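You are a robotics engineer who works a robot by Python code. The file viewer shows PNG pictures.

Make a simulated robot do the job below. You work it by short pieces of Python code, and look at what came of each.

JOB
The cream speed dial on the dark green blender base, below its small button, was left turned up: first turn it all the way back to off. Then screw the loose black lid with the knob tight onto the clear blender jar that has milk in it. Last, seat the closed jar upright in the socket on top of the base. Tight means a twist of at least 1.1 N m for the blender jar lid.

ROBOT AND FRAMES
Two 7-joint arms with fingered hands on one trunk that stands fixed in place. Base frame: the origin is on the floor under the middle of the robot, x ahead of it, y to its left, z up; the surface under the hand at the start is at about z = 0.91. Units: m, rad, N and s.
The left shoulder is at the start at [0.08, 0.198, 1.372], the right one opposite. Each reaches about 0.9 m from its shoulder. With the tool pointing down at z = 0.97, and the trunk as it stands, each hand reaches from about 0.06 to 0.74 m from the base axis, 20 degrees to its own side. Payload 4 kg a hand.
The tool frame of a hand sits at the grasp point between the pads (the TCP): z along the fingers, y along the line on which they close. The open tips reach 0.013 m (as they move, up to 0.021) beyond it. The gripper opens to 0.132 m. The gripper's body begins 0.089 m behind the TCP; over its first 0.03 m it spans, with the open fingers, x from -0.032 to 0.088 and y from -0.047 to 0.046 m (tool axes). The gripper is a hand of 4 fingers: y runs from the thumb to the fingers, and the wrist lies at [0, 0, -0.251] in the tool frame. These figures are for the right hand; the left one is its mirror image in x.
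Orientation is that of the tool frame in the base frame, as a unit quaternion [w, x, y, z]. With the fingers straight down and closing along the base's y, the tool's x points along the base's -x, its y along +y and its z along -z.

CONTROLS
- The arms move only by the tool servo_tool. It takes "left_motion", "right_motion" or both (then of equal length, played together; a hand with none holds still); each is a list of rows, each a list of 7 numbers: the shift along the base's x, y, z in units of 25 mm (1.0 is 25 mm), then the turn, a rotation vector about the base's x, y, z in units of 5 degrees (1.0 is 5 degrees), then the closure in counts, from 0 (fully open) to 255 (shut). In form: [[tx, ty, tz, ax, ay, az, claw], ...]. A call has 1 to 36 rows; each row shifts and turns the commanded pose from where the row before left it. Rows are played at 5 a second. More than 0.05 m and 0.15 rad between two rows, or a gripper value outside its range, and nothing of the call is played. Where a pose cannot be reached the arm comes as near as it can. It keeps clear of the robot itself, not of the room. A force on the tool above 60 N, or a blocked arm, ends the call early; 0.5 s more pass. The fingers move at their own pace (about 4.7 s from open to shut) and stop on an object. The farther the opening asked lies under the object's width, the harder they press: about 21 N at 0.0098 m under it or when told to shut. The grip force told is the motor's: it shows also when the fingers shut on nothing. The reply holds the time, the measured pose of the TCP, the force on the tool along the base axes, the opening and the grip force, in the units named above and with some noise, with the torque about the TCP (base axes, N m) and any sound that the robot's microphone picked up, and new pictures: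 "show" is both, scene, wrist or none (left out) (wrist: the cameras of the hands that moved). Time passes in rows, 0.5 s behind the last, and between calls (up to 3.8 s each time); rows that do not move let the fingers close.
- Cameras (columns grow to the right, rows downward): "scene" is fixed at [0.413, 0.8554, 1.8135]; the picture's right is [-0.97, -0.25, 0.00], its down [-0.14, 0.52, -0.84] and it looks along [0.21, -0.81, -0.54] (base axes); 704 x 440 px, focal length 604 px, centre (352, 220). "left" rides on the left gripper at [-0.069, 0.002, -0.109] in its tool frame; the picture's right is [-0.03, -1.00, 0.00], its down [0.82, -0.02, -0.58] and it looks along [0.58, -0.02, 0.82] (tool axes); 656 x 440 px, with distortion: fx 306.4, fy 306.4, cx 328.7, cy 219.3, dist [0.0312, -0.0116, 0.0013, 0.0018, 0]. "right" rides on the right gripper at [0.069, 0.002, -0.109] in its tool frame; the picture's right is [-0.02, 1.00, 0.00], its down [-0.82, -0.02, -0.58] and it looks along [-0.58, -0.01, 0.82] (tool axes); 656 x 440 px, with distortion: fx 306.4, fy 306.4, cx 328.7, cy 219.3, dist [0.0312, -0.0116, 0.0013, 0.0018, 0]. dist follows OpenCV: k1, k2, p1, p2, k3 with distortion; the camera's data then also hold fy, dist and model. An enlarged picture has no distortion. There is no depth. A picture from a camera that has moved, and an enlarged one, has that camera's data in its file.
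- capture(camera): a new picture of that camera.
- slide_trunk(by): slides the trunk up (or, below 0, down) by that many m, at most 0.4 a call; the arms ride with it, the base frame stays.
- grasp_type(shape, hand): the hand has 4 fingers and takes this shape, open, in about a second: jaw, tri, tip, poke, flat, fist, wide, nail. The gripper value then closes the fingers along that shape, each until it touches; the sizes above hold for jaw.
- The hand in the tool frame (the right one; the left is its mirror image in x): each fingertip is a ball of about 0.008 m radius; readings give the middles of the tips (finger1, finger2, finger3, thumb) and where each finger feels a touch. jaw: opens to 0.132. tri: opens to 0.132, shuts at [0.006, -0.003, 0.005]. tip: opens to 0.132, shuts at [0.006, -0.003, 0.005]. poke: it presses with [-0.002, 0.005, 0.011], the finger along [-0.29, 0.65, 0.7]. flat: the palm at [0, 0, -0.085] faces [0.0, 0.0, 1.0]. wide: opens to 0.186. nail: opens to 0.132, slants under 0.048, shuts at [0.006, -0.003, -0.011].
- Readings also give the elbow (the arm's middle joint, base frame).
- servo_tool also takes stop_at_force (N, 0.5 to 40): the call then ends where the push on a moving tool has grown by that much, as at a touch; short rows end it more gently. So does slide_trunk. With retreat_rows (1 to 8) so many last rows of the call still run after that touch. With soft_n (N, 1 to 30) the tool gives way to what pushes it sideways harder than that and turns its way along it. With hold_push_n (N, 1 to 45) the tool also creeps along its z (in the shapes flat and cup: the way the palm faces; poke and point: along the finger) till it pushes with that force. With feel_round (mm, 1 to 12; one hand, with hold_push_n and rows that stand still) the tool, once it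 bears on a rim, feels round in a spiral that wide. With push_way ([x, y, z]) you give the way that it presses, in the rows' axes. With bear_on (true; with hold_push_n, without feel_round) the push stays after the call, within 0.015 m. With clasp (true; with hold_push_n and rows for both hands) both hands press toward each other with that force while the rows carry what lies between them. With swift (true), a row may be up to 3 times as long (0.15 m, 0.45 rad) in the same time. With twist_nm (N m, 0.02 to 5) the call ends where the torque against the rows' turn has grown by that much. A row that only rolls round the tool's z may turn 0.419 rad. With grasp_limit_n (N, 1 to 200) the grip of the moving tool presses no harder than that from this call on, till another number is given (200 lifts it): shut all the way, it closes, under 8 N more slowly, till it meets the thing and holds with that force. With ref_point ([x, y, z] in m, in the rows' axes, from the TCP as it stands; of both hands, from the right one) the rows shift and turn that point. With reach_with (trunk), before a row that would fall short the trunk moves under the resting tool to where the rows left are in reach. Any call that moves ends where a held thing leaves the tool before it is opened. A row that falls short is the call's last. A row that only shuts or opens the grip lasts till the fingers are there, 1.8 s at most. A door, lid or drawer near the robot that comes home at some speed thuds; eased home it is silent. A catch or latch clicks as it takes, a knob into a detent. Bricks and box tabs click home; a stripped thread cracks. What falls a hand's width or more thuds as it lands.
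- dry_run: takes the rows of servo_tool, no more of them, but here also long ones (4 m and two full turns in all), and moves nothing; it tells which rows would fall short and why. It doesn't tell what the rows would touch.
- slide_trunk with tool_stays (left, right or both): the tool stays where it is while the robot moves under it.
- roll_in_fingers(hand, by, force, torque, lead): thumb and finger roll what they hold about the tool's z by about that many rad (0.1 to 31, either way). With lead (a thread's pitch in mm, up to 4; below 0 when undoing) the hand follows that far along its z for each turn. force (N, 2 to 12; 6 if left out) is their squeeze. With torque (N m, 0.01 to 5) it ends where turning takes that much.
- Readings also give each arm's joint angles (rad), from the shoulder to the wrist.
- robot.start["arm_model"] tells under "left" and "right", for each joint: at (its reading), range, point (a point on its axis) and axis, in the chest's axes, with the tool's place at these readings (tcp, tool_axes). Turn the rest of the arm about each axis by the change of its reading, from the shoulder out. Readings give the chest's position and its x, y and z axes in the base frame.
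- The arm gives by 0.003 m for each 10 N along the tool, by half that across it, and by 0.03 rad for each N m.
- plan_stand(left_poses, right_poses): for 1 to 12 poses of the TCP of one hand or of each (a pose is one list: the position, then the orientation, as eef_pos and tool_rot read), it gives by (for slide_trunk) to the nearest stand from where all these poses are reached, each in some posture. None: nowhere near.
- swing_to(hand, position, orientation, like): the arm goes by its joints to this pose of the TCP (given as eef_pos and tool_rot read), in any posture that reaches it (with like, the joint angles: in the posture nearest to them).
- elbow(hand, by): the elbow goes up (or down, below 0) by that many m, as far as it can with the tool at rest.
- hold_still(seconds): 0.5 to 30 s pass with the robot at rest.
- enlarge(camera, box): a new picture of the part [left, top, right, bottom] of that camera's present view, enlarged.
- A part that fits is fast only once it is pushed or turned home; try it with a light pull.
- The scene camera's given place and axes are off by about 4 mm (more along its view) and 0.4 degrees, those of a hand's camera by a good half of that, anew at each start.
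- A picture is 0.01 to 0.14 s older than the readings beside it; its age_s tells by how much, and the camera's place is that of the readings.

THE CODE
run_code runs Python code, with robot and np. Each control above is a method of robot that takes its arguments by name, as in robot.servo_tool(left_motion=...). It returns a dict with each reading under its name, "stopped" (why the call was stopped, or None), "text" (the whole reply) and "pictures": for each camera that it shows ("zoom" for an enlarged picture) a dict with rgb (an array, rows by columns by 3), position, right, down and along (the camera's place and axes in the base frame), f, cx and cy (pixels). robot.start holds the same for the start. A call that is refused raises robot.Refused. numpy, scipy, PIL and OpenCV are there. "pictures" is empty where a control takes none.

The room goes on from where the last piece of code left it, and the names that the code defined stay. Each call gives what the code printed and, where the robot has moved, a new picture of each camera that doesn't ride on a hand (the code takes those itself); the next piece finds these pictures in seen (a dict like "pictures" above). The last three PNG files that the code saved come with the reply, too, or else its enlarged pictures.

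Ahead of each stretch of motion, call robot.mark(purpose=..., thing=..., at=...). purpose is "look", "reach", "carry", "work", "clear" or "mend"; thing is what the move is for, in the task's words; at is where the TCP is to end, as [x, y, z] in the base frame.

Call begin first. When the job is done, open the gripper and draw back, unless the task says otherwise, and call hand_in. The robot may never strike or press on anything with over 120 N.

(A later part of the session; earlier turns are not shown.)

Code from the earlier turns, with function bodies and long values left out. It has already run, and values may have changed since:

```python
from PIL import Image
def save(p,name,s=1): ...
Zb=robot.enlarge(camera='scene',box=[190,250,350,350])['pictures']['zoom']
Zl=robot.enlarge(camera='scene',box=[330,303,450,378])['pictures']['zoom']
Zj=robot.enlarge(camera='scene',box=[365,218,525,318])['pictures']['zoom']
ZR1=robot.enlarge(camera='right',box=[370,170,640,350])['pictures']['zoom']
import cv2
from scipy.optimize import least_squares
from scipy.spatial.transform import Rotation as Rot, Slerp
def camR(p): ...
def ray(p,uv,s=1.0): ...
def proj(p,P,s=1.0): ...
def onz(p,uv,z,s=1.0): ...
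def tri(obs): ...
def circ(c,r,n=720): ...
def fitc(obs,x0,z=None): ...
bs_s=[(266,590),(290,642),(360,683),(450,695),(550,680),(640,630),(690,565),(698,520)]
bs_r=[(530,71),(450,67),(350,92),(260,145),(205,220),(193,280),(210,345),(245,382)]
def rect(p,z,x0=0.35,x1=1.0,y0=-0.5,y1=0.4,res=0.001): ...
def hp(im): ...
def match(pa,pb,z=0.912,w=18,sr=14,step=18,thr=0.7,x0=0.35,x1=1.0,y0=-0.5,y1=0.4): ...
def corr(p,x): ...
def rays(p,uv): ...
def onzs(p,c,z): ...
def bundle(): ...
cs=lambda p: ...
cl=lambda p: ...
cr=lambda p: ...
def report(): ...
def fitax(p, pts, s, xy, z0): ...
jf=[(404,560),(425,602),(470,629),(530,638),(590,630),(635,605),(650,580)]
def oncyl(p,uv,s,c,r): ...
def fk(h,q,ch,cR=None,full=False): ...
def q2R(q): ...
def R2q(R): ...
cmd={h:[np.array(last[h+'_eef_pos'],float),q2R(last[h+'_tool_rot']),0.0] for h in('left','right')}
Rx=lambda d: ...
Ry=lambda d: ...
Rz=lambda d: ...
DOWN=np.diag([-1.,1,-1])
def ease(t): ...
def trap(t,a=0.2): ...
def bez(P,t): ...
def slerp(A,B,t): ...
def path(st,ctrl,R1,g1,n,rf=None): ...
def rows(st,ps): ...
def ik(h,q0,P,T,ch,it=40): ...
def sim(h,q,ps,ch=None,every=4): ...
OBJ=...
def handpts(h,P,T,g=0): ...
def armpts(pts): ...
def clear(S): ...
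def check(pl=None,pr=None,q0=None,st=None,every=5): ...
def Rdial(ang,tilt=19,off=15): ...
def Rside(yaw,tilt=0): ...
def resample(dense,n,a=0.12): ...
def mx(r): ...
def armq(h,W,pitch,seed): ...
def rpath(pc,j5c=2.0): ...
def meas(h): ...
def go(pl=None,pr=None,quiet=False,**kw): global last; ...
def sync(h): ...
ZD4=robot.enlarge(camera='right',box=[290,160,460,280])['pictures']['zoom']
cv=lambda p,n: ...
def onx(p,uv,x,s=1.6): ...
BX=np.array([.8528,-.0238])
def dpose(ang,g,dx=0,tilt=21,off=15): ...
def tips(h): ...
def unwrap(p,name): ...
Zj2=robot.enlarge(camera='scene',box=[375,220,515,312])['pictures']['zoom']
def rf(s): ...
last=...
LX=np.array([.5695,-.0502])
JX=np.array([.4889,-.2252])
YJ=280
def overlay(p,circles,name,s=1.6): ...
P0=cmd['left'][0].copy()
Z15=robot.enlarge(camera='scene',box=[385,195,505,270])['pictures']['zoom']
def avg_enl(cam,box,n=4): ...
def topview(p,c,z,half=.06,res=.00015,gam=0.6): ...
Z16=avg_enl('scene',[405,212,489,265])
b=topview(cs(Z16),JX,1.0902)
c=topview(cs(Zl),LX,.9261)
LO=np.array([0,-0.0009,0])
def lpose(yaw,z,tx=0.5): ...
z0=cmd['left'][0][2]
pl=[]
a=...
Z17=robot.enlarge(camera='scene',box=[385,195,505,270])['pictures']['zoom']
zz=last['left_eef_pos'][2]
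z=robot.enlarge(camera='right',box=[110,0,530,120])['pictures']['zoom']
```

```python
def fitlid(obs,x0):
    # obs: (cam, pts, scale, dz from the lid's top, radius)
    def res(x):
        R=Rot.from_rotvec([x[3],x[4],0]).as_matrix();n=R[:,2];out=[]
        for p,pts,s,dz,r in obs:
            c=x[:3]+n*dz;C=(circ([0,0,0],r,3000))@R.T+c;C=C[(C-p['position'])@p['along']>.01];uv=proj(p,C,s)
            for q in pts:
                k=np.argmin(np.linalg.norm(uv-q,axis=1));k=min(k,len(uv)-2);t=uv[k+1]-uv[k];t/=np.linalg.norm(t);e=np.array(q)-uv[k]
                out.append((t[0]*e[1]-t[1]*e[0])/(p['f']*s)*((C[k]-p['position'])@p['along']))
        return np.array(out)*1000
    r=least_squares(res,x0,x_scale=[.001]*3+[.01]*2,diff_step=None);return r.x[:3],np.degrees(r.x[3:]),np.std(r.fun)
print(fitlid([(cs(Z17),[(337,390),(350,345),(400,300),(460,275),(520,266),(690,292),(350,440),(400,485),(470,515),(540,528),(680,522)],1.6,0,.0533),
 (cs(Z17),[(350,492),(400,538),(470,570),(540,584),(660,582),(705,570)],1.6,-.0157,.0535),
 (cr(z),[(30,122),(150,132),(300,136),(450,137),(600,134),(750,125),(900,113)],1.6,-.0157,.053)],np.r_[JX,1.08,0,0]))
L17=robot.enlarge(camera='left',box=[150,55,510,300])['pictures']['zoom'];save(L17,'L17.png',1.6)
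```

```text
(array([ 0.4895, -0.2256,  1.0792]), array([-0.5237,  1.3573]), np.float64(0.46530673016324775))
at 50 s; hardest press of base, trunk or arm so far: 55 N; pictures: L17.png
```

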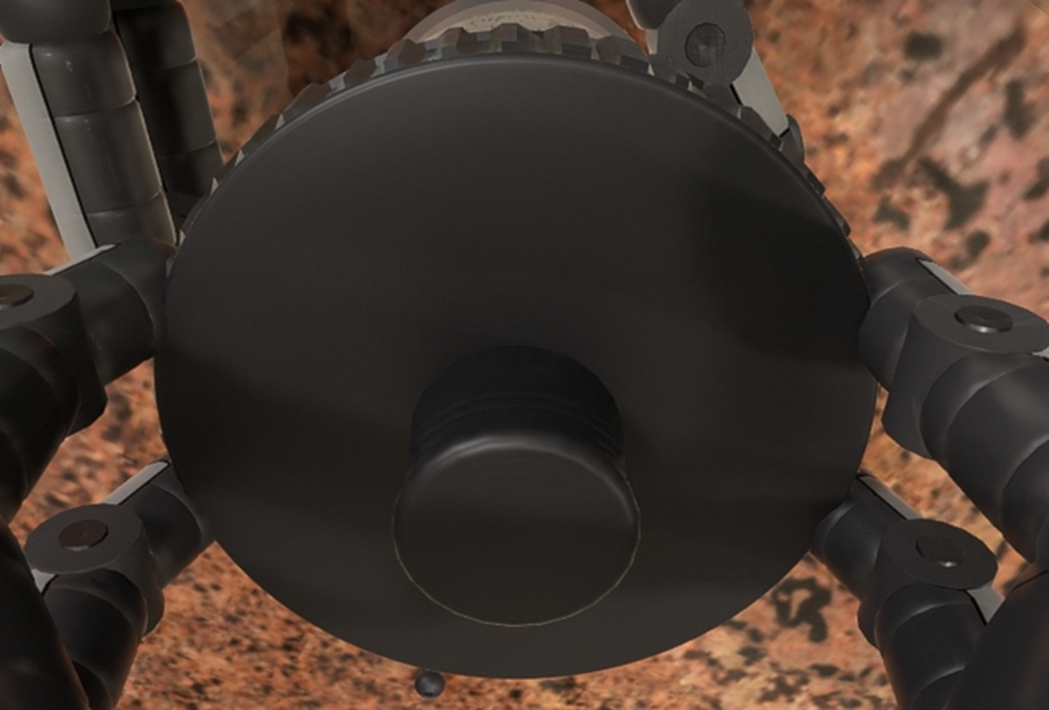

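```python
cmd['left'][0][2]=last['left_eef_pos'][2];z0=cmd['left'][0][2]
LO=np.array([0,-0.0005,0])
yaw=YJ-72;steps=[5]+[8]*16+[7,6]+[5]*17
pl=[]
for i,a in enumerate(np.cumsum(steps)):
    pl.append(lpose(yaw-a,z0,0.5*max(0.3,1-(i+1)/4)))
t=robot.dry_run(left_motion=rows(cmd['left'],pl))['text'];print(t[:80])
go(pl,hold_push_n=5,twist_nm=0.45)
def lyaw():return np.degrees(Rot.from_matrix(meas('left')[1]@DOWN.T).as_rotvec()[2])
print('yaw',lyaw())
Z18=robot.enlarge(camera='scene',box=[385,195,505,270])['pictures']['zoom'];save(Z18,'a.png',1.6)
z18=robot.enlarge(camera='right',box=[110,0,530,120])['pictures']['zoom'];save(z18,'z.png',1.6)
```

```text
every row is in reach
left fingertips at the last pose, as now bent (base frame)
time: 53.4
left_eef_pos: [0.4885, -0.225, 1.0768]
left_tool_rot: [0.002, 0.87, -0.494, -0.001]
left_wrist_force: [-1.0, -1.9, 1.3]
left_wrist_torque: [0.0, -0.02, -0.31]
left_width: 0.0918
left_grip_force: 20.9
left_shape: jaw
left_fingertips: [[-0.0186, 0.0538, 0.0051], [0.0177, 0.0542, 0.0049], [0.0188, -0.0547, 0.0052], [-0.019, -0.0535, 0.0061]]
left_touch: [[-0.0169, 0.0491, 0.0046], [0.0168, 0.0503, 0.005], [0.0164, -0.05, 0.0042], [-0.0166, -0.0511, 0.0018]]
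left_joint angles: [-0.812, 0.707, 0.749, 0.468, 2.175, 2.477, 0.384]
left_elbow: [0.2743, -0.0062, 1.2606]
right_eef_pos: [0.4891, -0.2268, 1.0054]
right_tool_rot: [-0.394, 0.586, 0.392, 0.59]
right_wrist_force: [-0.5, 0.5, -0.8]
right_wrist_torque: [0.08, -0.04, 0.32]
right_width: 0.0816
right_grip_force: 21.1
right_shape: jaw
right_fingertips: [[0.0177, 0.0493, 0.0051], [-0.0177, 0.0483, 0.0048], [-0.018, -0.0495, 0.0045], [0.0188, -0.0502, 0.0054]]
right_touch: [[0.0186, 0.0446, 0.0042], [-0.0187, 0.043, 0.0041], [-0.0175, -0.0449, 0.0039], [0.019, -0.0473, 0.0021]]
right_joint angles: [0.705, -0.168, 0.859, 0.689, 2.428, -2.4, 0.703]
right_elbow: [0.1621, -0.2696, 1.096]
left joints allow a turn about the tool's z of: [3.491, -2.967]
trunk travel left (down, up): [-0.781, 0.059]
chest position: [0.0115, -0.0032, 1.3718]
chest axes: [[1.0, 0.0, -0.0082], [0.0001, 1.0, 0.0016], [0.0082, -0.0016, 1.0]]
hardest press of base, trunk or arm so far: 55 N
stops so far: 1
stopped in row 13 (left hand): the torque grew by the amount asked; the commanded pose is now the measured one
stopped: stopped in row 13 (left hand): the torque grew by the amount asked; the commanded pose is now the measured one
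left meas-cmd [-0.0006 -0.0003 -0.0003] [  0.147    0.078  143.8226]
yaw 120.82254834003889
at 53 s; hardest press of base, trunk or arm so far: 55 N; pictures: scene, a.png, z.png
```

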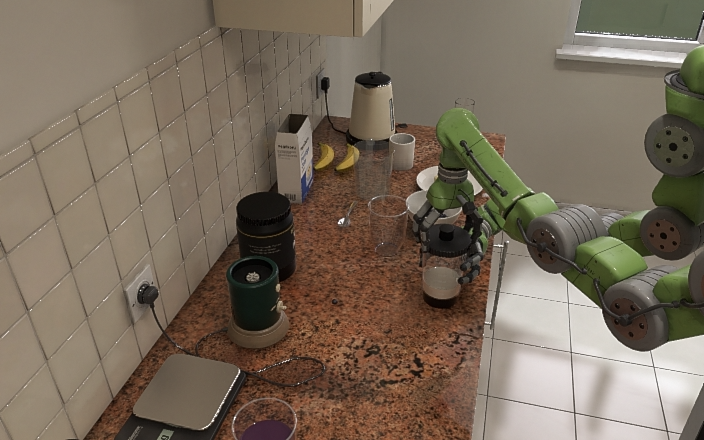

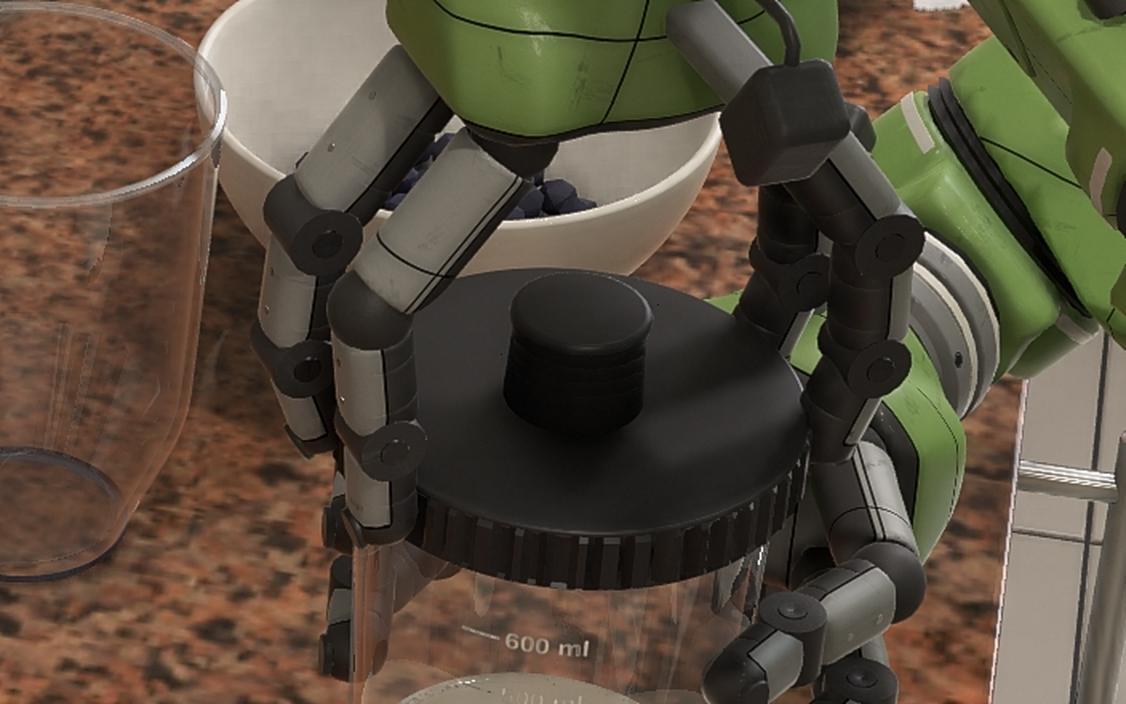

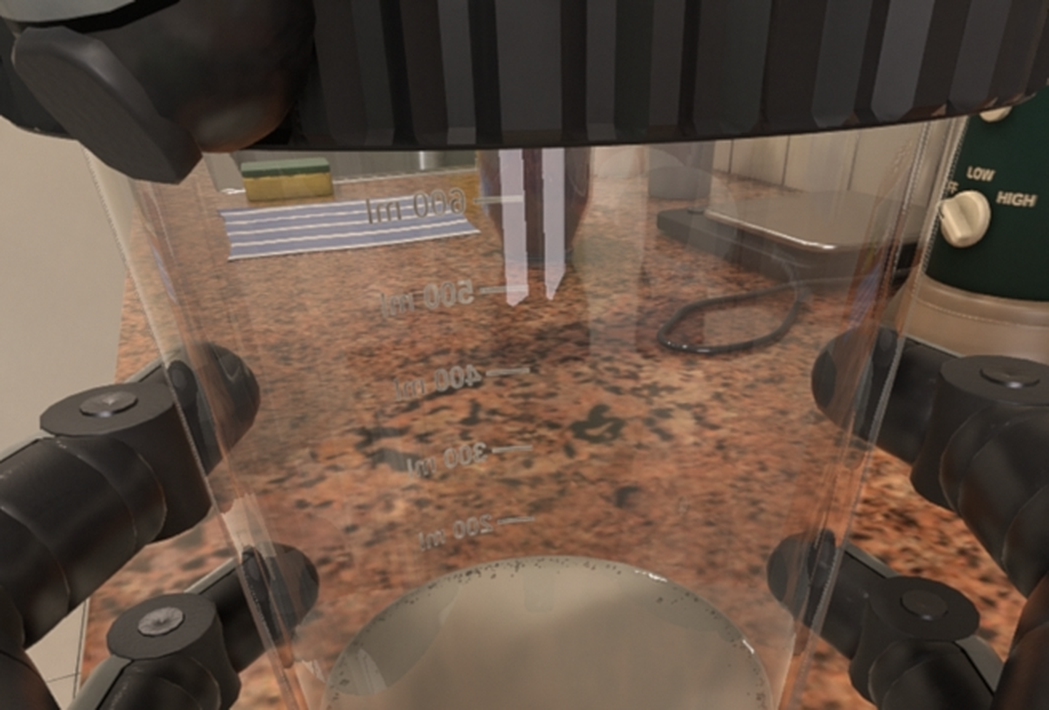

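```python
print(fitlid([(cs(Z18),[(470,276),(520,268),(690,294),(730,313),(795,372),(430,502),(490,523),(580,534),(680,526),(750,500),(795,460)],1.6,0,.0533),
 (cs(Z18),[(420,548),(480,576),(570,590),(670,584),(740,557),(785,520)],1.6,-.0157,.0535),
 (cr(z18),[(30,130),(300,149),(450,148),(600,144),(750,135),(900,122),(990,108)],1.6,-.0157,.053)],np.r_[JX,1.08,0,0]))
sync('left');P0,T0,_=cmd['left'];C0=P0+T0@LO
pl=[]
for i in range(1,21):
    T=Rz(-1.6*i)@T0;pl.append([C0-T@LO,T,255])
go(pl,hold_push_n=8,twist_nm=1.65)
print('yaw',lyaw())
Z19=robot.enlarge(camera='scene',box=[385,195,505,270])['pictures']['zoom'];save(Z19,'a.png',1.6)
z19=robot.enlarge(camera='right',box=[110,0,530,120])['pictures']['zoom'];save(z19,'z.png',1.6)
```

```text
(array([ 0.4894, -0.2261,  1.0782]), array([-0.3576,  0.4234]), np.float64(0.3385068861455525))
time: 58.0
left_eef_pos: [0.4885, -0.225, 1.0764]
left_tool_rot: [0.004, 0.774, -0.633, 0.001]
left_wrist_force: [1.2, -2.8, 2.0]
left_wrist_torque: [-0.03, -0.06, 0.47]
left_width: 0.0917
left_grip_force: 20.8
left_shape: jaw
left_fingertips: [[-0.0186, 0.0538, 0.0051], [0.0177, 0.0542, 0.0049], [0.0188, -0.0547, 0.0052], [-0.0178, -0.0537, 0.0052]]
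left_touch: [[-0.0174, 0.0491, 0.0047], [0.0171, 0.0497, 0.0045], [0.0175, -0.0502, 0.0052], [-0.017, -0.0507, 0.0016]]
left_joint angles: [-0.812, 0.7, 0.789, 0.415, 2.208, 2.433, 0.079]
left_elbow: [0.2742, -0.0045, 1.2655]
right_eef_pos: [0.4895, -0.2271, 1.0053]
right_tool_rot: [-0.372, 0.6, 0.371, 0.604]
right_wrist_force: [-1.4, 2.6, -0.4]
right_wrist_torque: [0.02, -0.02, -0.47]
right_width: 0.0815
right_grip_force: 20.7
right_shape: jaw
right_fingertips: [[0.018, 0.0487, 0.0049], [-0.0177, 0.0483, 0.0048], [-0.018, -0.0495, 0.0045], [0.0173, -0.0518, 0.005]]
right_touch: [[0.0195, 0.0445, 0.004], [-0.0183, 0.043, 0.0043], [-0.0182, -0.0452, 0.0036], [0.0192, -0.0466, 0.0013]]
right_joint angles: [0.717, -0.241, 0.88, 0.757, 2.37, -2.293, 0.649]
right_elbow: [0.1475, -0.2544, 1.0942]
left joints allow a turn about the tool's z of: [3.142, -3.316]
trunk travel left (down, up): [-0.781, 0.059]
chest position: [0.011, -0.0028, 1.3717]
chest axes: [[1.0, -0.0001, -0.0079], [0.0001, 1.0, 0.0013], [0.0079, -0.0013, 1.0]]
hardest press of base, trunk or arm so far: 55 N
stops so far: 1
stopped in row 17 (left hand): the torque grew by the amount asked; the commanded pose is now the measured one
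stopped: stopped in row 17 (left hand): the torque grew by the amount asked; the commanded pose is now the measured one
left meas-cmd [ 0.0001 -0.0003 -0.0004] [-0.3671 -0.0063 12.6234]
yaw 101.44473444331774
at 58 s; hardest press of base, trunk or arm so far: 55 N; pictures: scene, a.png, z.png
```

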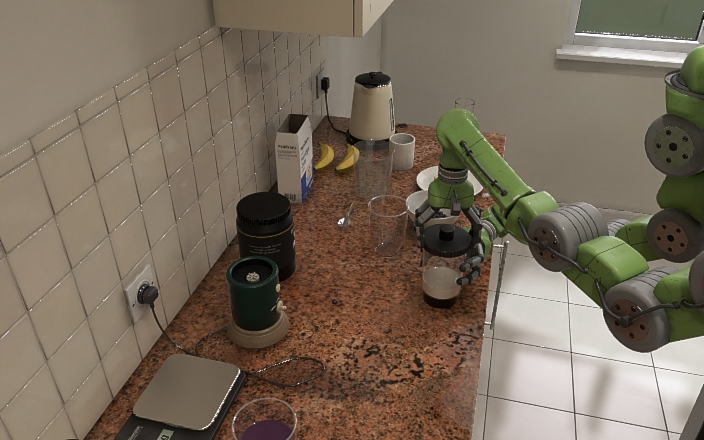

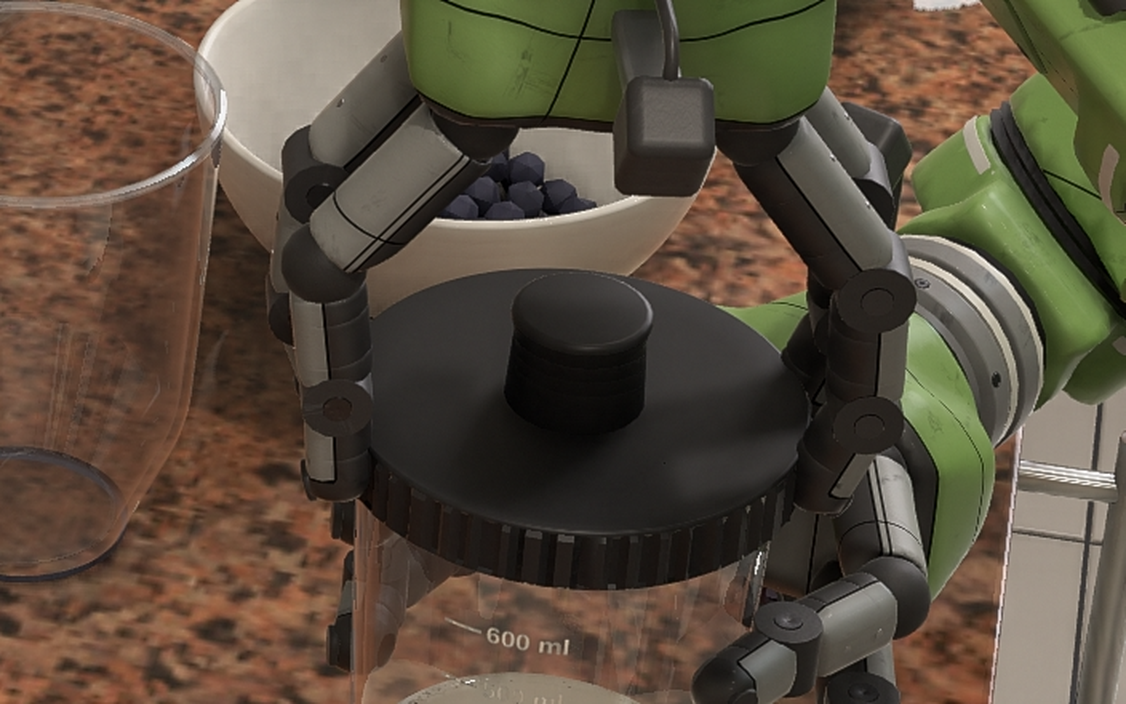

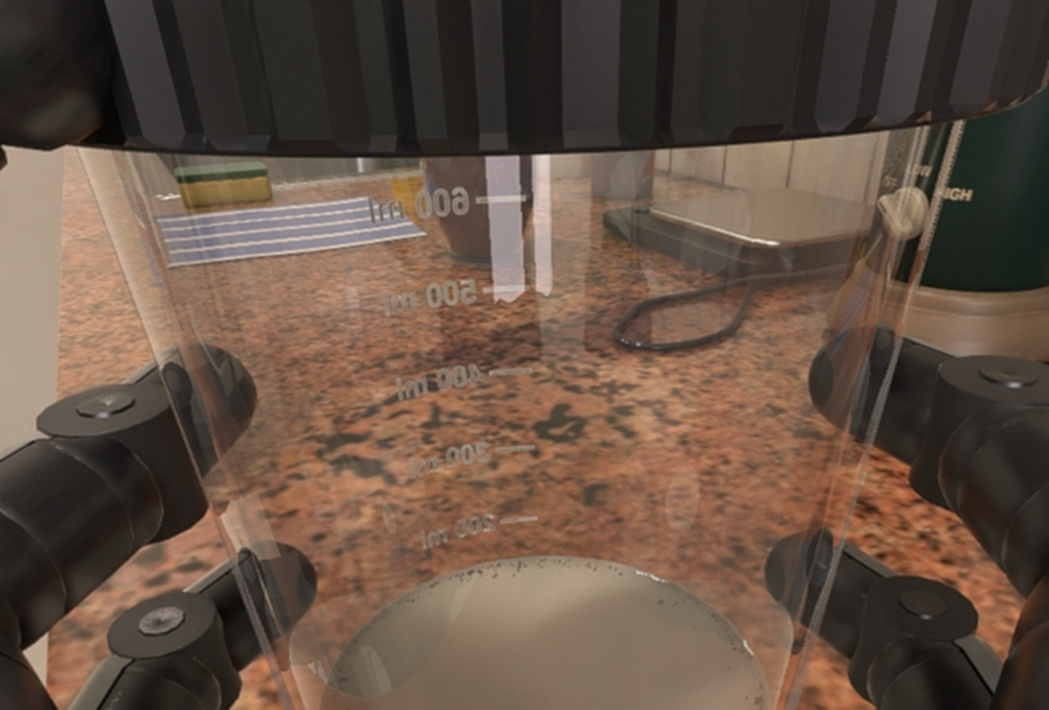

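```python
Zb2=avg_enl('scene',[205,248,305,311])
a=topview(cs(Zb2),BX,1.066,gam=.45);b=topview(cv(ZD4,'R3'),BX,1.066,gam=.45)
for im in(a,b):
    for r in(.0415,.052):
        for t in np.linspace(0,6.28,72):cv2.circle(im,(int(round(400+r/.00015*np.cos(t))),int(round(400+r/.00015*np.sin(t)))),1,(255,255,0),-1)
Image.fromarray(np.hstack([a,b])).save('a.png')
print('base foot',fitc([(cs(Zb),bs_s,1.6),(cv(ZR1,'R0'),bs_r,1.6)],[.85,-.02,.07,.915]))
print('jar foot',fitax(cs(Zj),jf,1.6,JX,.91))
sync('left');sync('right');cmd['left'][2]=78
lpark=np.array([0.58,0.11,1.19]);yl=lyaw()
P0=cmd['left'][0]
pl=[[P0,cmd['left'][1],15] for _ in range(3)]
pl+=path(pl[-1],[P0+[0,0,.09],P0+[0,0.08,.12],lpark],Rz(150)@DOWN,0,16)
q1=check(pl,None,every=4)
OBJ.pop('jar',None)
Rp=Rside(32);PR0=cmd['right'][0];jh=np.r_[BX,1.176]
pr=path(cmd['right'],[PR0+[0,0,.13],PR0+[.06,.04,.21],np.r_[BX-[.02,.01],1.225],jh],Rp,255,26,lambda s:slerp(cmd['right'][1],Rp,s*s))
print(mx(rows(cmd['right'],pr)))
check(None,pr,q1,{'left':pl[-1],'right':cmd['right']},every=30);sim('right',last['right_joint angles'],pr,every=2)
print('jar-base gap',[round(float(max(np.linalg.norm(p[0][:2]-BX)-.10,p[0][2]-.095-1.066)),3) for p in pr[10:]])
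print(robot.dry_run(right_motion=rows(cmd['right'],pr+[[np.r_[BX,1.14],Rp,255]]))['text'])
```

```text
base foot (array([ 0.8529, -0.0242,  0.0662,  0.9159]), np.float64(0.0005526041454348978))
jar foot (array([0.9117]), array([ 0.4897, -0.2251,  0.0403]), np.float64(0.0007817479678242647))
l 3 [-0.8   0.71  0.8   0.4   2.2   2.46  0.07] err 0.000 [ 0.489 -0.225  1.08 ] el [ 0.28 -0.01  1.26]
l 7 [-0.78  0.73  0.97  0.3   2.05  2.64  0.11] err 0.000 [ 0.49  -0.206  1.136] el [0.28 0.   1.3 ]
l 11 [-0.65  0.6   1.33  0.12  1.88  2.82  0.08] err 0.000 [ 0.506 -0.126  1.177] el [0.28 0.05 1.32]
l 15 [-0.33  0.45  1.59  0.03  1.85  2.86 -0.01] err 0.007 [0.553 0.032 1.191] el [0.28 0.13 1.32]
l 18 [-0.17  0.49  1.55  0.03  1.84  2.86 -0.08] err 0.004 [0.58 0.11 1.19] el [0.3  0.16 1.32]
{'l-jar': (0.013, 0), 'arms': (0.03, 0)}
(np.float64(0.0321), np.float64(0.0451))
r 25 [-0.08  0.48  0.67  0.51  1.52 -0.57  0.36] err 0.000 [ 0.853 -0.024  1.176] el [ 0.33 -0.18  1.18]
{'r-bowl': (0.052, 0), 'r-top': (0.035, 0)}
1 [ 0.71 -0.27  0.92  0.79  2.38 -2.29  0.7 ] err 0.0001 tcp [ 0.49  -0.227  1.015] j3 [ 0.05 -0.17  1.2 ] el [ 0.15 -0.26  1.09] wr [ 0.38 -0.45  1.01]
3 [ 0.71 -0.32  0.99  0.84  2.39 -2.28  0.76] err 0.0000 tcp [ 0.492 -0.226  1.042] j3 [ 0.05 -0.17  1.2 ] el [ 0.15 -0.25  1.1 ] wr [ 0.38 -0.45  1.04]
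5 [ 0.68 -0.36  1.07  0.91  2.37 -2.22  0.83] err 0.0000 tcp [ 0.502 -0.22   1.082] j3 [ 0.04 -0.16  1.21] el [ 0.15 -0.25  1.1 ] wr [ 0.39 -0.44  1.08]
7 [ 0.63 -0.37  1.12  0.97  2.31 -2.09  0.86] err 0.0000 tcp [ 0.522 -0.207  1.119] j3 [ 0.04 -0.17  1.21] el [ 0.15 -0.25  1.11] wr [ 0.4  -0.43  1.12]
9 [ 0.54 -0.34  1.15  0.99  2.2  -1.92  0.84] err 0.0000 tcp [ 0.554 -0.189  1.149] j3 [ 0.04 -0.17  1.21] el [ 0.16 -0.25  1.12] wr [ 0.43 -0.41  1.15]
11 [ 0.44 -0.27  1.15  0.97  2.07 -1.73  0.81] err 0.0000 tcp [ 0.596 -0.165  1.173] j3 [ 0.05 -0.18  1.2 ] el [ 0.18 -0.25  1.12] wr [ 0.46 -0.38  1.17]
13 [ 0.33 -0.16  1.12  0.91  1.93 -1.52  0.76] err 0.0000 tcp [ 0.647 -0.137  1.19 ] j3 [ 0.06 -0.19  1.2 ] el [ 0.21 -0.24  1.13] wr [ 0.5  -0.34  1.19]
15 [ 0.21 -0.01  1.06  0.82  1.79 -1.31  0.7 ] err 0.0000 tcp [ 0.702 -0.106  1.2  ] j3 [ 0.09 -0.2   1.2 ] el [ 0.25 -0.24  1.14] wr [ 0.54 -0.3   1.2 ]
17 [ 0.11  0.16  0.97  0.7   1.68 -1.1   0.62] err 0.0000 tcp [ 0.757 -0.076  1.202] j3 [ 0.11 -0.2   1.2 ] el [ 0.28 -0.22  1.16] wr [ 0.58 -0.26  1.2 ]
19 [ 0.03  0.33  0.84  0.6   1.6  -0.9   0.52] err 0.0000 tcp [ 0.806 -0.049  1.198] j3 [ 0.14 -0.2   1.21] el [ 0.31 -0.21  1.17] wr [ 0.62 -0.22  1.2 ]
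21 [-0.04  0.45  0.73  0.53  1.56 -0.71  0.42] err 0.0000 tcp [ 0.839 -0.031  1.189] j3 [ 0.16 -0.2   1.21] el [ 0.33 -0.19  1.18] wr [ 0.64 -0.18  1.19]
23 [-0.07  0.48  0.68  0.52  1.53 -0.6   0.37] err 0.0000 tcp [ 0.851 -0.025  1.18 ] j3 [ 0.17 -0.2   1.22] el [ 0.33 -0.18  1.18] wr [ 0.64 -0.16  1.18]
25 [-0.08  0.48  0.67  0.51  1.52 -0.57  0.36] err 0.0000 tcp [ 0.853 -0.024  1.176] j3 [ 0.17 -0.19  1.22] el [ 0.33 -0.18  1.18] wr [ 0.64 -0.16  1.18]
jar-base gap [0.218, 0.193, 0.165, 0.135, 0.104, 0.072, 0.041, 0.041, 0.04, 0.037, 0.033, 0.028, 0.023, 0.019, 0.016, 0.015]
right hand would fall short: row 16, 17, 18, 19, 20, 21, 22, 23, 24, 27 (row 16: the arm would meet the other arm; short by 0.028 m and 0.035 rad; the last pose is in reach with the trunk moved by -0.4 m; with reach_with the robot looks for a place from which the rows are in reach)
right fingertips at the last pose, as now bent (base frame): [[0.884, -0.061, 1.157], [0.884, -0.06, 1.121], [0.831, 0.021, 1.121], [0.829, 0.024, 1.157]]
at 58 s; hardest press of base, trunk or arm so far: 55 N; pictures: scene, a.png
```

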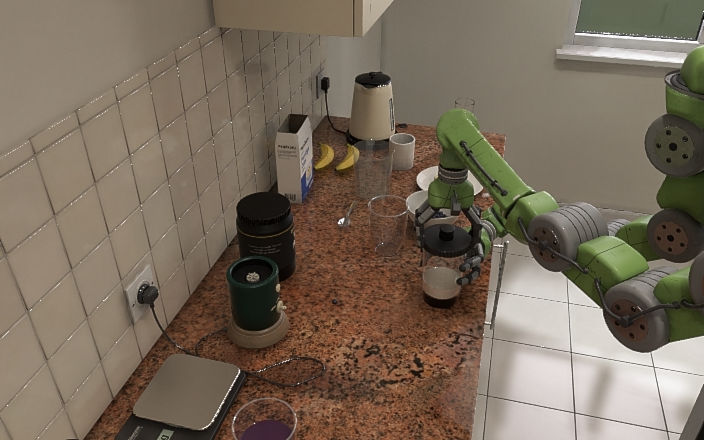

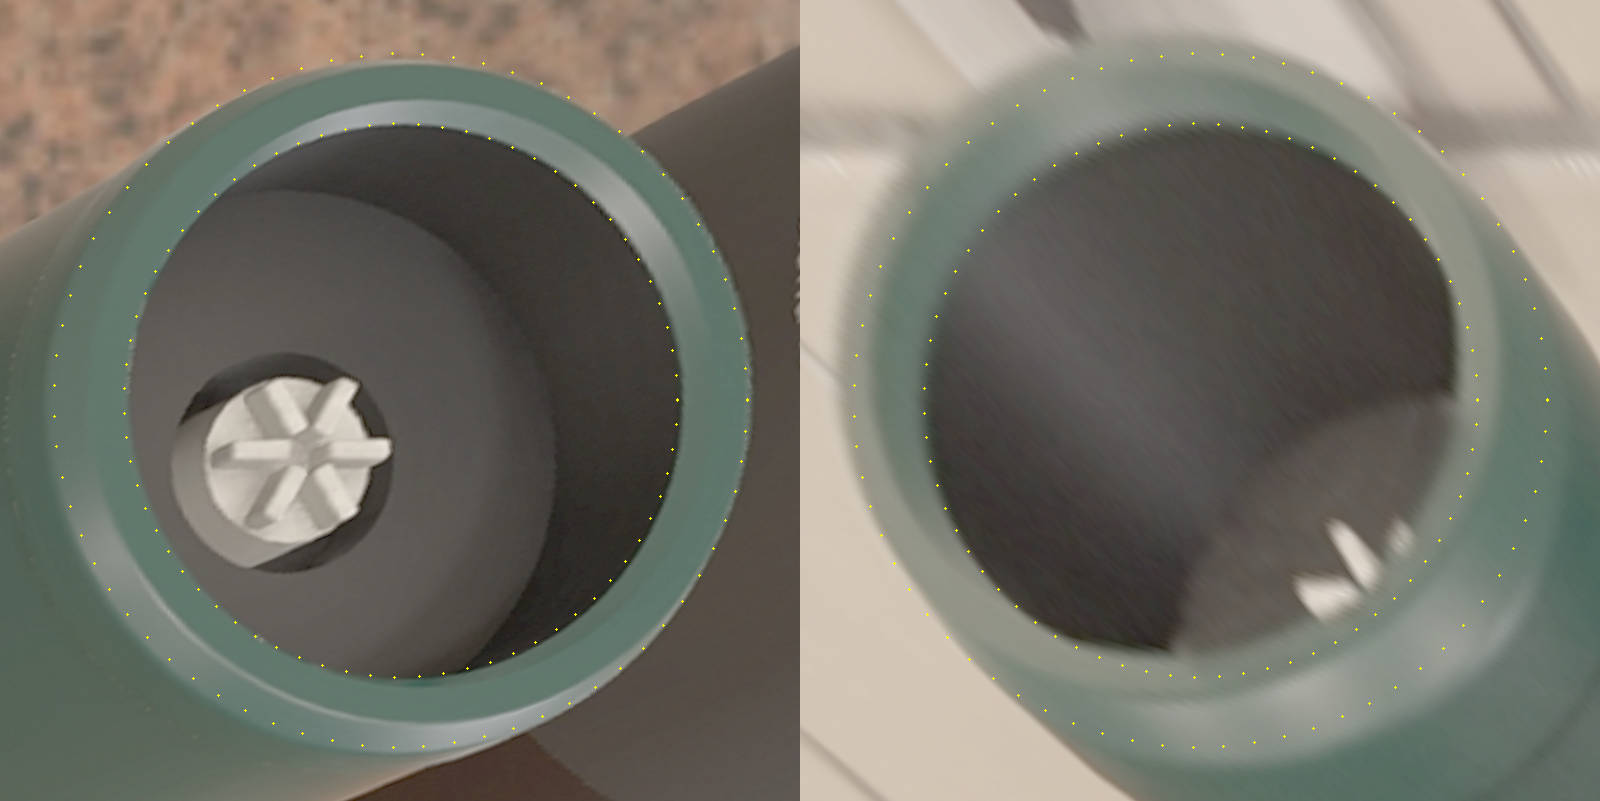

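```python
BX=np.array([.8525,-.0242])
lpark=np.array([0.60,0.11,1.16])
pl=[[P0,cmd['left'][1],15] for _ in range(2)]
pl+=path(pl[-1],[P0+[0,0,.07],P0+[0,0.08,.10],lpark],Rz(150)@DOWN,0,15)
t=robot.dry_run(left_motion=rows(cmd['left'],pl))['text'];print(mx(rows(cmd['left'],pl)),t[:200]);assert t.startswith('every row') and mx(rows(cmd['left'],pl))[0]<.05
robot.mark(purpose='clear',thing='black lid with the knob',at=[float(v) for v in lpark])
go(pl)
Z20=avg_enl('scene',[365,212,525,312]);save(Z20,'Z20.png',1.6)
R20=robot.capture(camera='right')['pictures']['right'];save(R20,'R20.png',1.6)
L20=robot.capture(camera='left')['pictures']['left'];save(L20,'L20.png',1.6)
```

```text
(np.float64(0.0535), np.float64(0.0706)) every row is in reach
left fingertips at the last pose, as now bent (base frame): [[0.557, 0.072, 1.154], [0.588, 0.054, 1.154], [0.644, 0.147, 1.154], [0.613, 0.165, 1.153]]
Traceback (most recent call last):
  File "code49", line 5, in <module>
    t=robot.dry_run(left_motion=rows(cmd['left'],pl))['text'];print(mx(rows(cmd['left'],pl)),t[:200]);assert t.startswith('every row') and mx(rows(cmd['left'],pl))[0]<.05
                                                                                                             ^^^^^^^^^^^^^^^^^^^^^^^^^^^^^^^^^^^^^^^^^^^^^^^^^^^^^^^^^^^^^
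AssertionError
at 58 s; hardest press of base, trunk or arm so far: 55 N; pictures: scene
```

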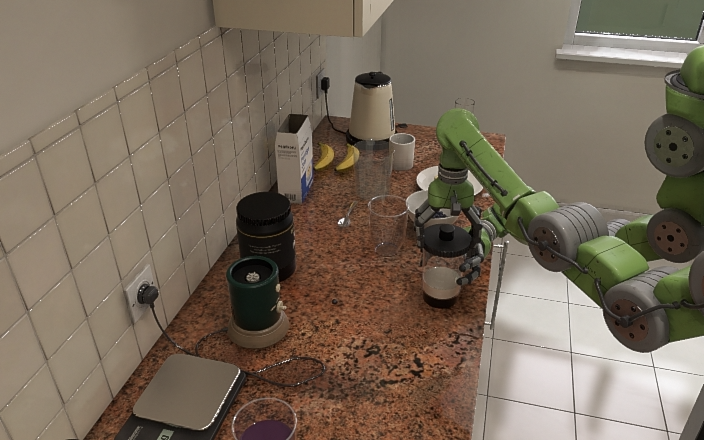

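```python
pl=[[P0,cmd['left'][1],15] for _ in range(2)]
pl+=resample([pl[-1]]+path(pl[-1],[P0+[0,0,.09],P0+[0,0.06,.10],lpark],Rz(150)@DOWN,0,80),17,0.25)
t=robot.dry_run(left_motion=rows(cmd['left'],pl))['text'];print(mx(rows(cmd['left'],pl)),t[:30]);assert t.startswith('every row') and mx(rows(cmd['left'],pl))[0]<.05
print([np.round(p[0]-P0,3) for p in pl[2:8]])
robot.mark(purpose='clear',thing='black lid with the knob',at=[float(v) for v in lpark])
go(pl)
Z20=avg_enl('scene',[365,212,525,312]);save(Z20,'Z20.png',1.6)
R20=robot.capture(camera='right')['pictures']['right'];save(R20,'R20.png',1.6)
L20=robot.capture(camera='left')['pictures']['left'];save(L20,'L20.png',1.6)
```

```text
(np.float64(0.0369), np.float64(0.0961)) every row is in reach
left fin
[array([0.   , 0.   , 0.003]), array([0.   , 0.   , 0.013]), array([0.   , 0.003, 0.027]), array([0.001, 0.009, 0.046]), array([0.004, 0.023, 0.063]), array([0.009, 0.045, 0.076])]
time: 64.1
left_eef_pos: [0.6007, 0.11, 1.1587]
left_tool_rot: [0.001, 0.963, -0.271, 0.001]
left_wrist_force: [-0.3, 0.0, -0.2]
left_wrist_torque: [0.0, 0.04, -0.01]
left_width: 0.1316
left_grip_force: 0.0
left_shape: jaw
left_fingertips: [[-0.0172, 0.0742, 0.0045], [0.0177, 0.0738, 0.0044], [0.0184, -0.0747, 0.0042], [-0.0193, -0.0736, 0.0058]]
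left_joint angles: [-0.168, 0.485, 1.377, 0.187, 1.908, 2.796, -0.042]
left_elbow: [0.3048, 0.1608, 1.3051]
right_eef_pos: [0.4898, -0.2266, 1.0042]
right_tool_rot: [-0.377, 0.596, 0.376, 0.6]
right_wrist_force: [-1.2, -1.0, 1.2]
right_wrist_torque: [-0.03, -0.07, -0.02]
right_width: 0.0815
right_grip_force: 21.1
right_shape: jaw
right_fingertips: [[0.0174, 0.0494, 0.0056], [-0.0177, 0.0483, 0.0048], [-0.018, -0.0495, 0.0045], [0.0178, -0.0505, 0.0049]]
right_touch: [[0.0185, 0.0451, 0.0038], [-0.0178, 0.043, 0.0047], [-0.0181, -0.044, 0.0044], [0.0188, -0.0471, 0.003]]
right_joint angles: [0.716, -0.22, 0.874, 0.738, 2.386, -2.325, 0.665]
right_elbow: [0.1508, -0.2578, 1.0954]
left joints allow a turn about the tool's z of: [3.142, -2.967]
trunk travel left (down, up): [-0.781, 0.059]
chest position: [0.0113, -0.0006, 1.3716]
chest axes: [[1.0, 0.0, -0.0084], [0.0, 1.0, 0.0007], [0.0084, -0.0007, 1.0]]
hardest press of base, trunk or arm so far: 55 N
stops so far: 1
stopped: None
left meas-cmd [ 0.0007  0.     -0.0013] [-0.1403 -0.081  -1.4345]
at 64 s; hardest press of base, trunk or arm so far: 55 N; pictures: scene, Z20.png, R20.png, L20.png
```

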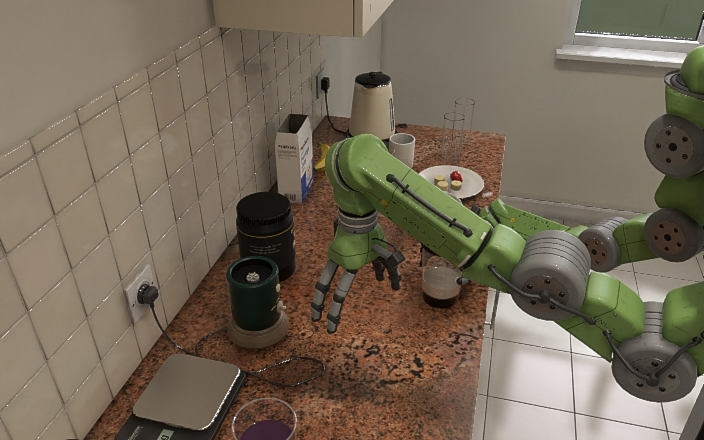

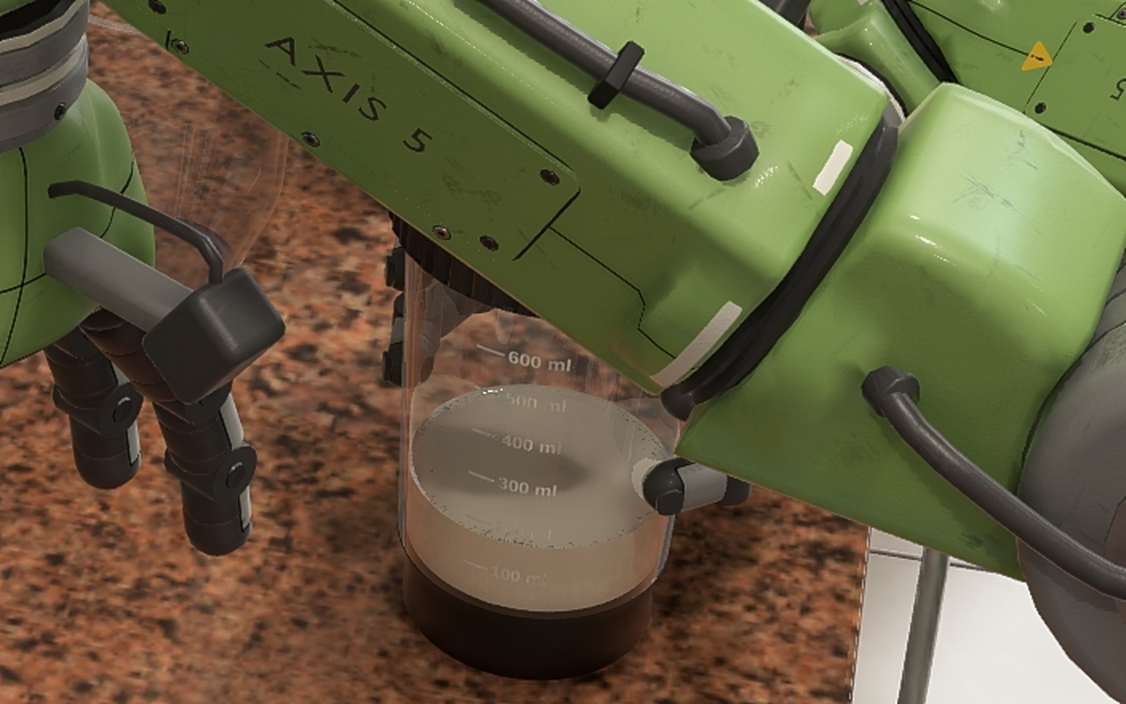

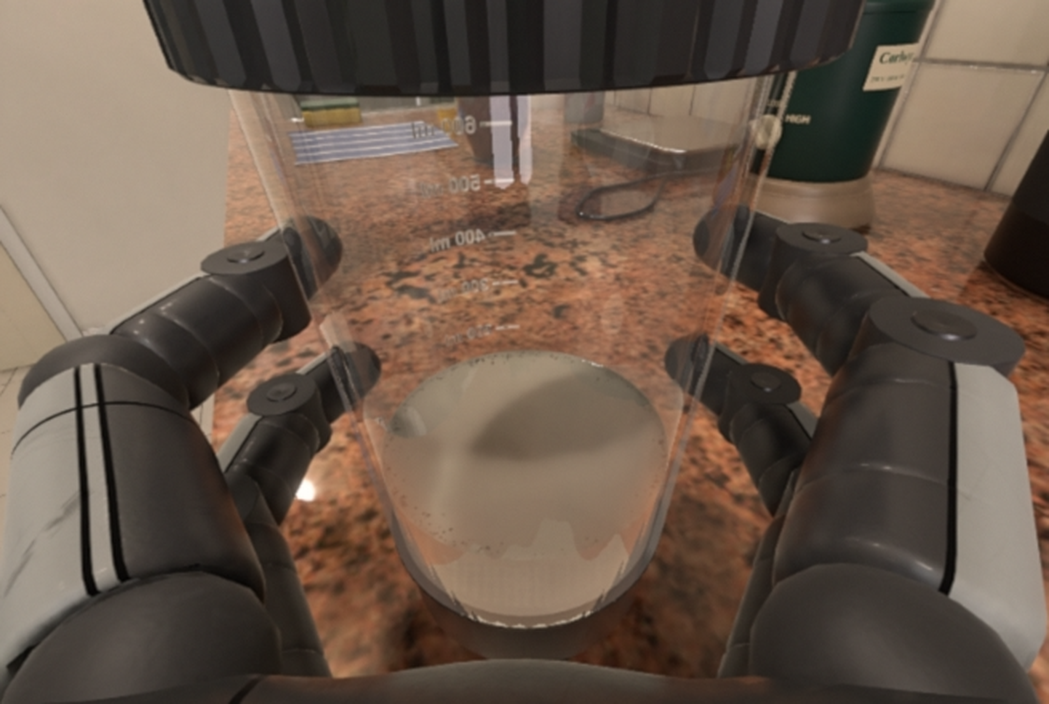

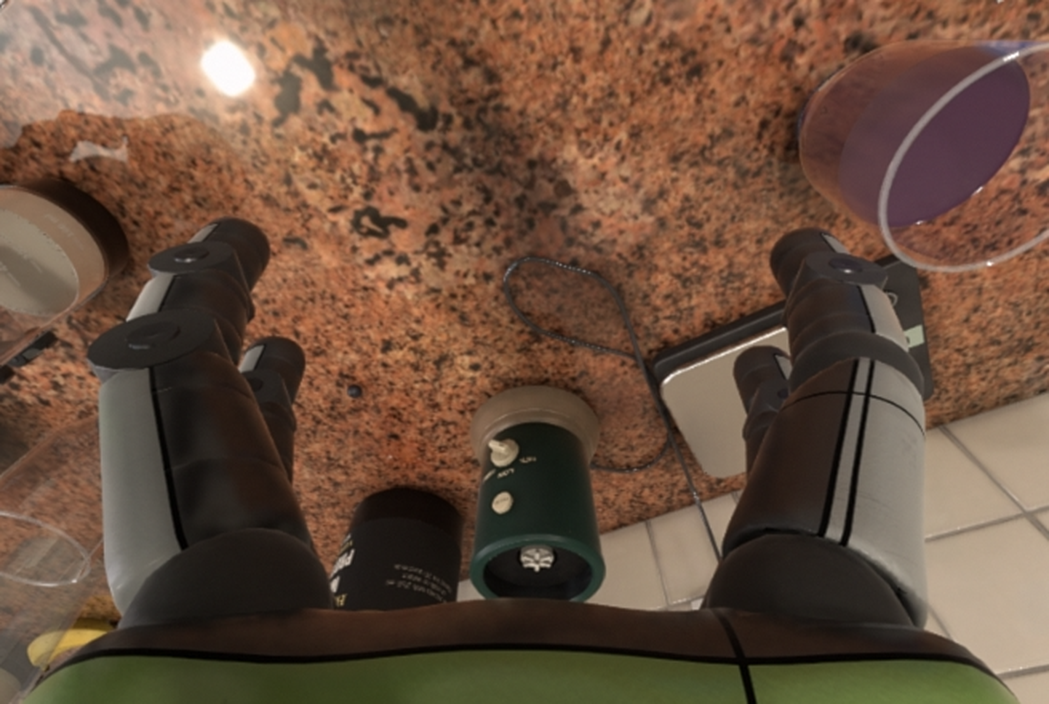

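```python
sync('right');PR0=cmd['right'][0];JO=np.array([0,-0.0007,0.001])
Rp=Rside(34);jh=np.r_[BX,1.176]-Rp@JO
pr=path(cmd['right'],[PR0+[0.005,0,.13],PR0+[.09,.04,.21],np.r_[BX-[.02,.01],1.22],jh],Rp,255,27,lambda s:slerp(cmd['right'][1],Rp,s*s))
t=robot.dry_run(right_motion=rows(cmd['right'],pr+[[jh-[0,0,.035],Rp,255]]))['text'];print(mx(rows(cmd['right'],pr)),t[:200]);assert t.startswith('every row')
check(None,pr,every=30)
robot.mark(purpose='carry',thing='closed blender jar',at=[float(jh[0]),float(jh[1]),1.145])
go(None,pr)
Z21=avg_enl('scene',[170,190,330,290])
zb=last['right_eef_pos'][2]-.0943
overlay(cs(Z21),[(np.r_[BX,zb],.0402,(255,0,0)),(np.r_[BX,zb+.028],.0423,(0,255,0)),(np.r_[BX,zb+.1677],.0533,(0,200,255))],'a.png')
R21=robot.capture(camera='right')['pictures']['right'];save(R21,'R21.png',1.6)
L21=robot.enlarge(camera='left',box=[270,300,405,390])['pictures']['zoom']
overlay(cl(L21),[(np.r_[BX,zb],.0402,(255,0,0)),(np.r_[BX,1.066],.052,(0,255,0))],'b.png')
```

```text
(np.float64(0.0298), np.float64(0.0421)) every row is in reach
right fingertips at the last pose, as now bent (base frame): [[0.885, -0.063, 1.159], [0.883, -0.061, 1.123], [0.829, 0.019, 1.123], [0.828, 0.02, 1.159]]
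r 26 [-0.06  0.5   0.66  0.5   1.57 -0.63  0.34] err 0.000 [ 0.852 -0.025  1.176] el [ 0.34 -0.18  1.18]
{'r-bowl': (0.047, 0), 'r-top': (0.034, 0)}
time: 70.7
left_eef_pos: [0.6008, 0.1092, 1.1584]
left_tool_rot: [0.001, 0.963, -0.271, 0.0]
left_wrist_force: [-0.4, 0.6, -0.2]
left_wrist_torque: [0.01, -0.01, -0.02]
left_width: 0.1316
left_grip_force: 0.1
left_shape: jaw
left_fingertips: [[-0.0172, 0.0742, 0.0045], [0.0177, 0.0738, 0.0044], [0.0184, -0.0747, 0.0042], [-0.0193, -0.0736, 0.0058]]
left_joint angles: [-0.168, 0.478, 1.389, 0.187, 1.906, 2.798, -0.044]
left_elbow: [0.3037, 0.1603, 1.305]
right_eef_pos: [0.8525, -0.0241, 1.1766]
right_tool_rot: [-0.209, 0.676, 0.208, 0.676]
right_wrist_force: [-0.7, 0.4, -4.8]
right_wrist_torque: [-0.02, -0.01, -0.01]
right_width: 0.0815
right_grip_force: 21.3
right_shape: jaw
right_fingertips: [[0.0174, 0.0494, 0.0056], [-0.0177, 0.0483, 0.0048], [-0.018, -0.0495, 0.0045], [0.0178, -0.0505, 0.0049]]
right_touch: [[0.0191, 0.0445, 0.004], [-0.0187, 0.0421, 0.0055], [-0.0184, -0.0432, 0.0041], [0.0186, -0.0479, 0.0022]]
right_joint angles: [-0.058, 0.489, 0.653, 0.538, 1.574, -0.637, 0.353]
right_elbow: [0.324, -0.1835, 1.185]
right joints allow a turn about the tool's z of: [2.967, -3.491]
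trunk travel left (down, up): [-0.781, 0.059]
chest position: [0.0137, -0.0008, 1.3715]
chest axes: [[1.0, 0.0, -0.01], [0.0, 1.0, 0.0001], [0.01, -0.0001, 1.0]]
hardest press of base, trunk or arm so far: 55 N
stops so far: 1
stopped: None
right meas-cmd [0.0004 0.0012 0.0006] [0.0775 0.0237 0.2829]
at 71 s; hardest press of base, trunk or arm so far: 55 N; pictures: scene, a.png, R21.png, b.png
```

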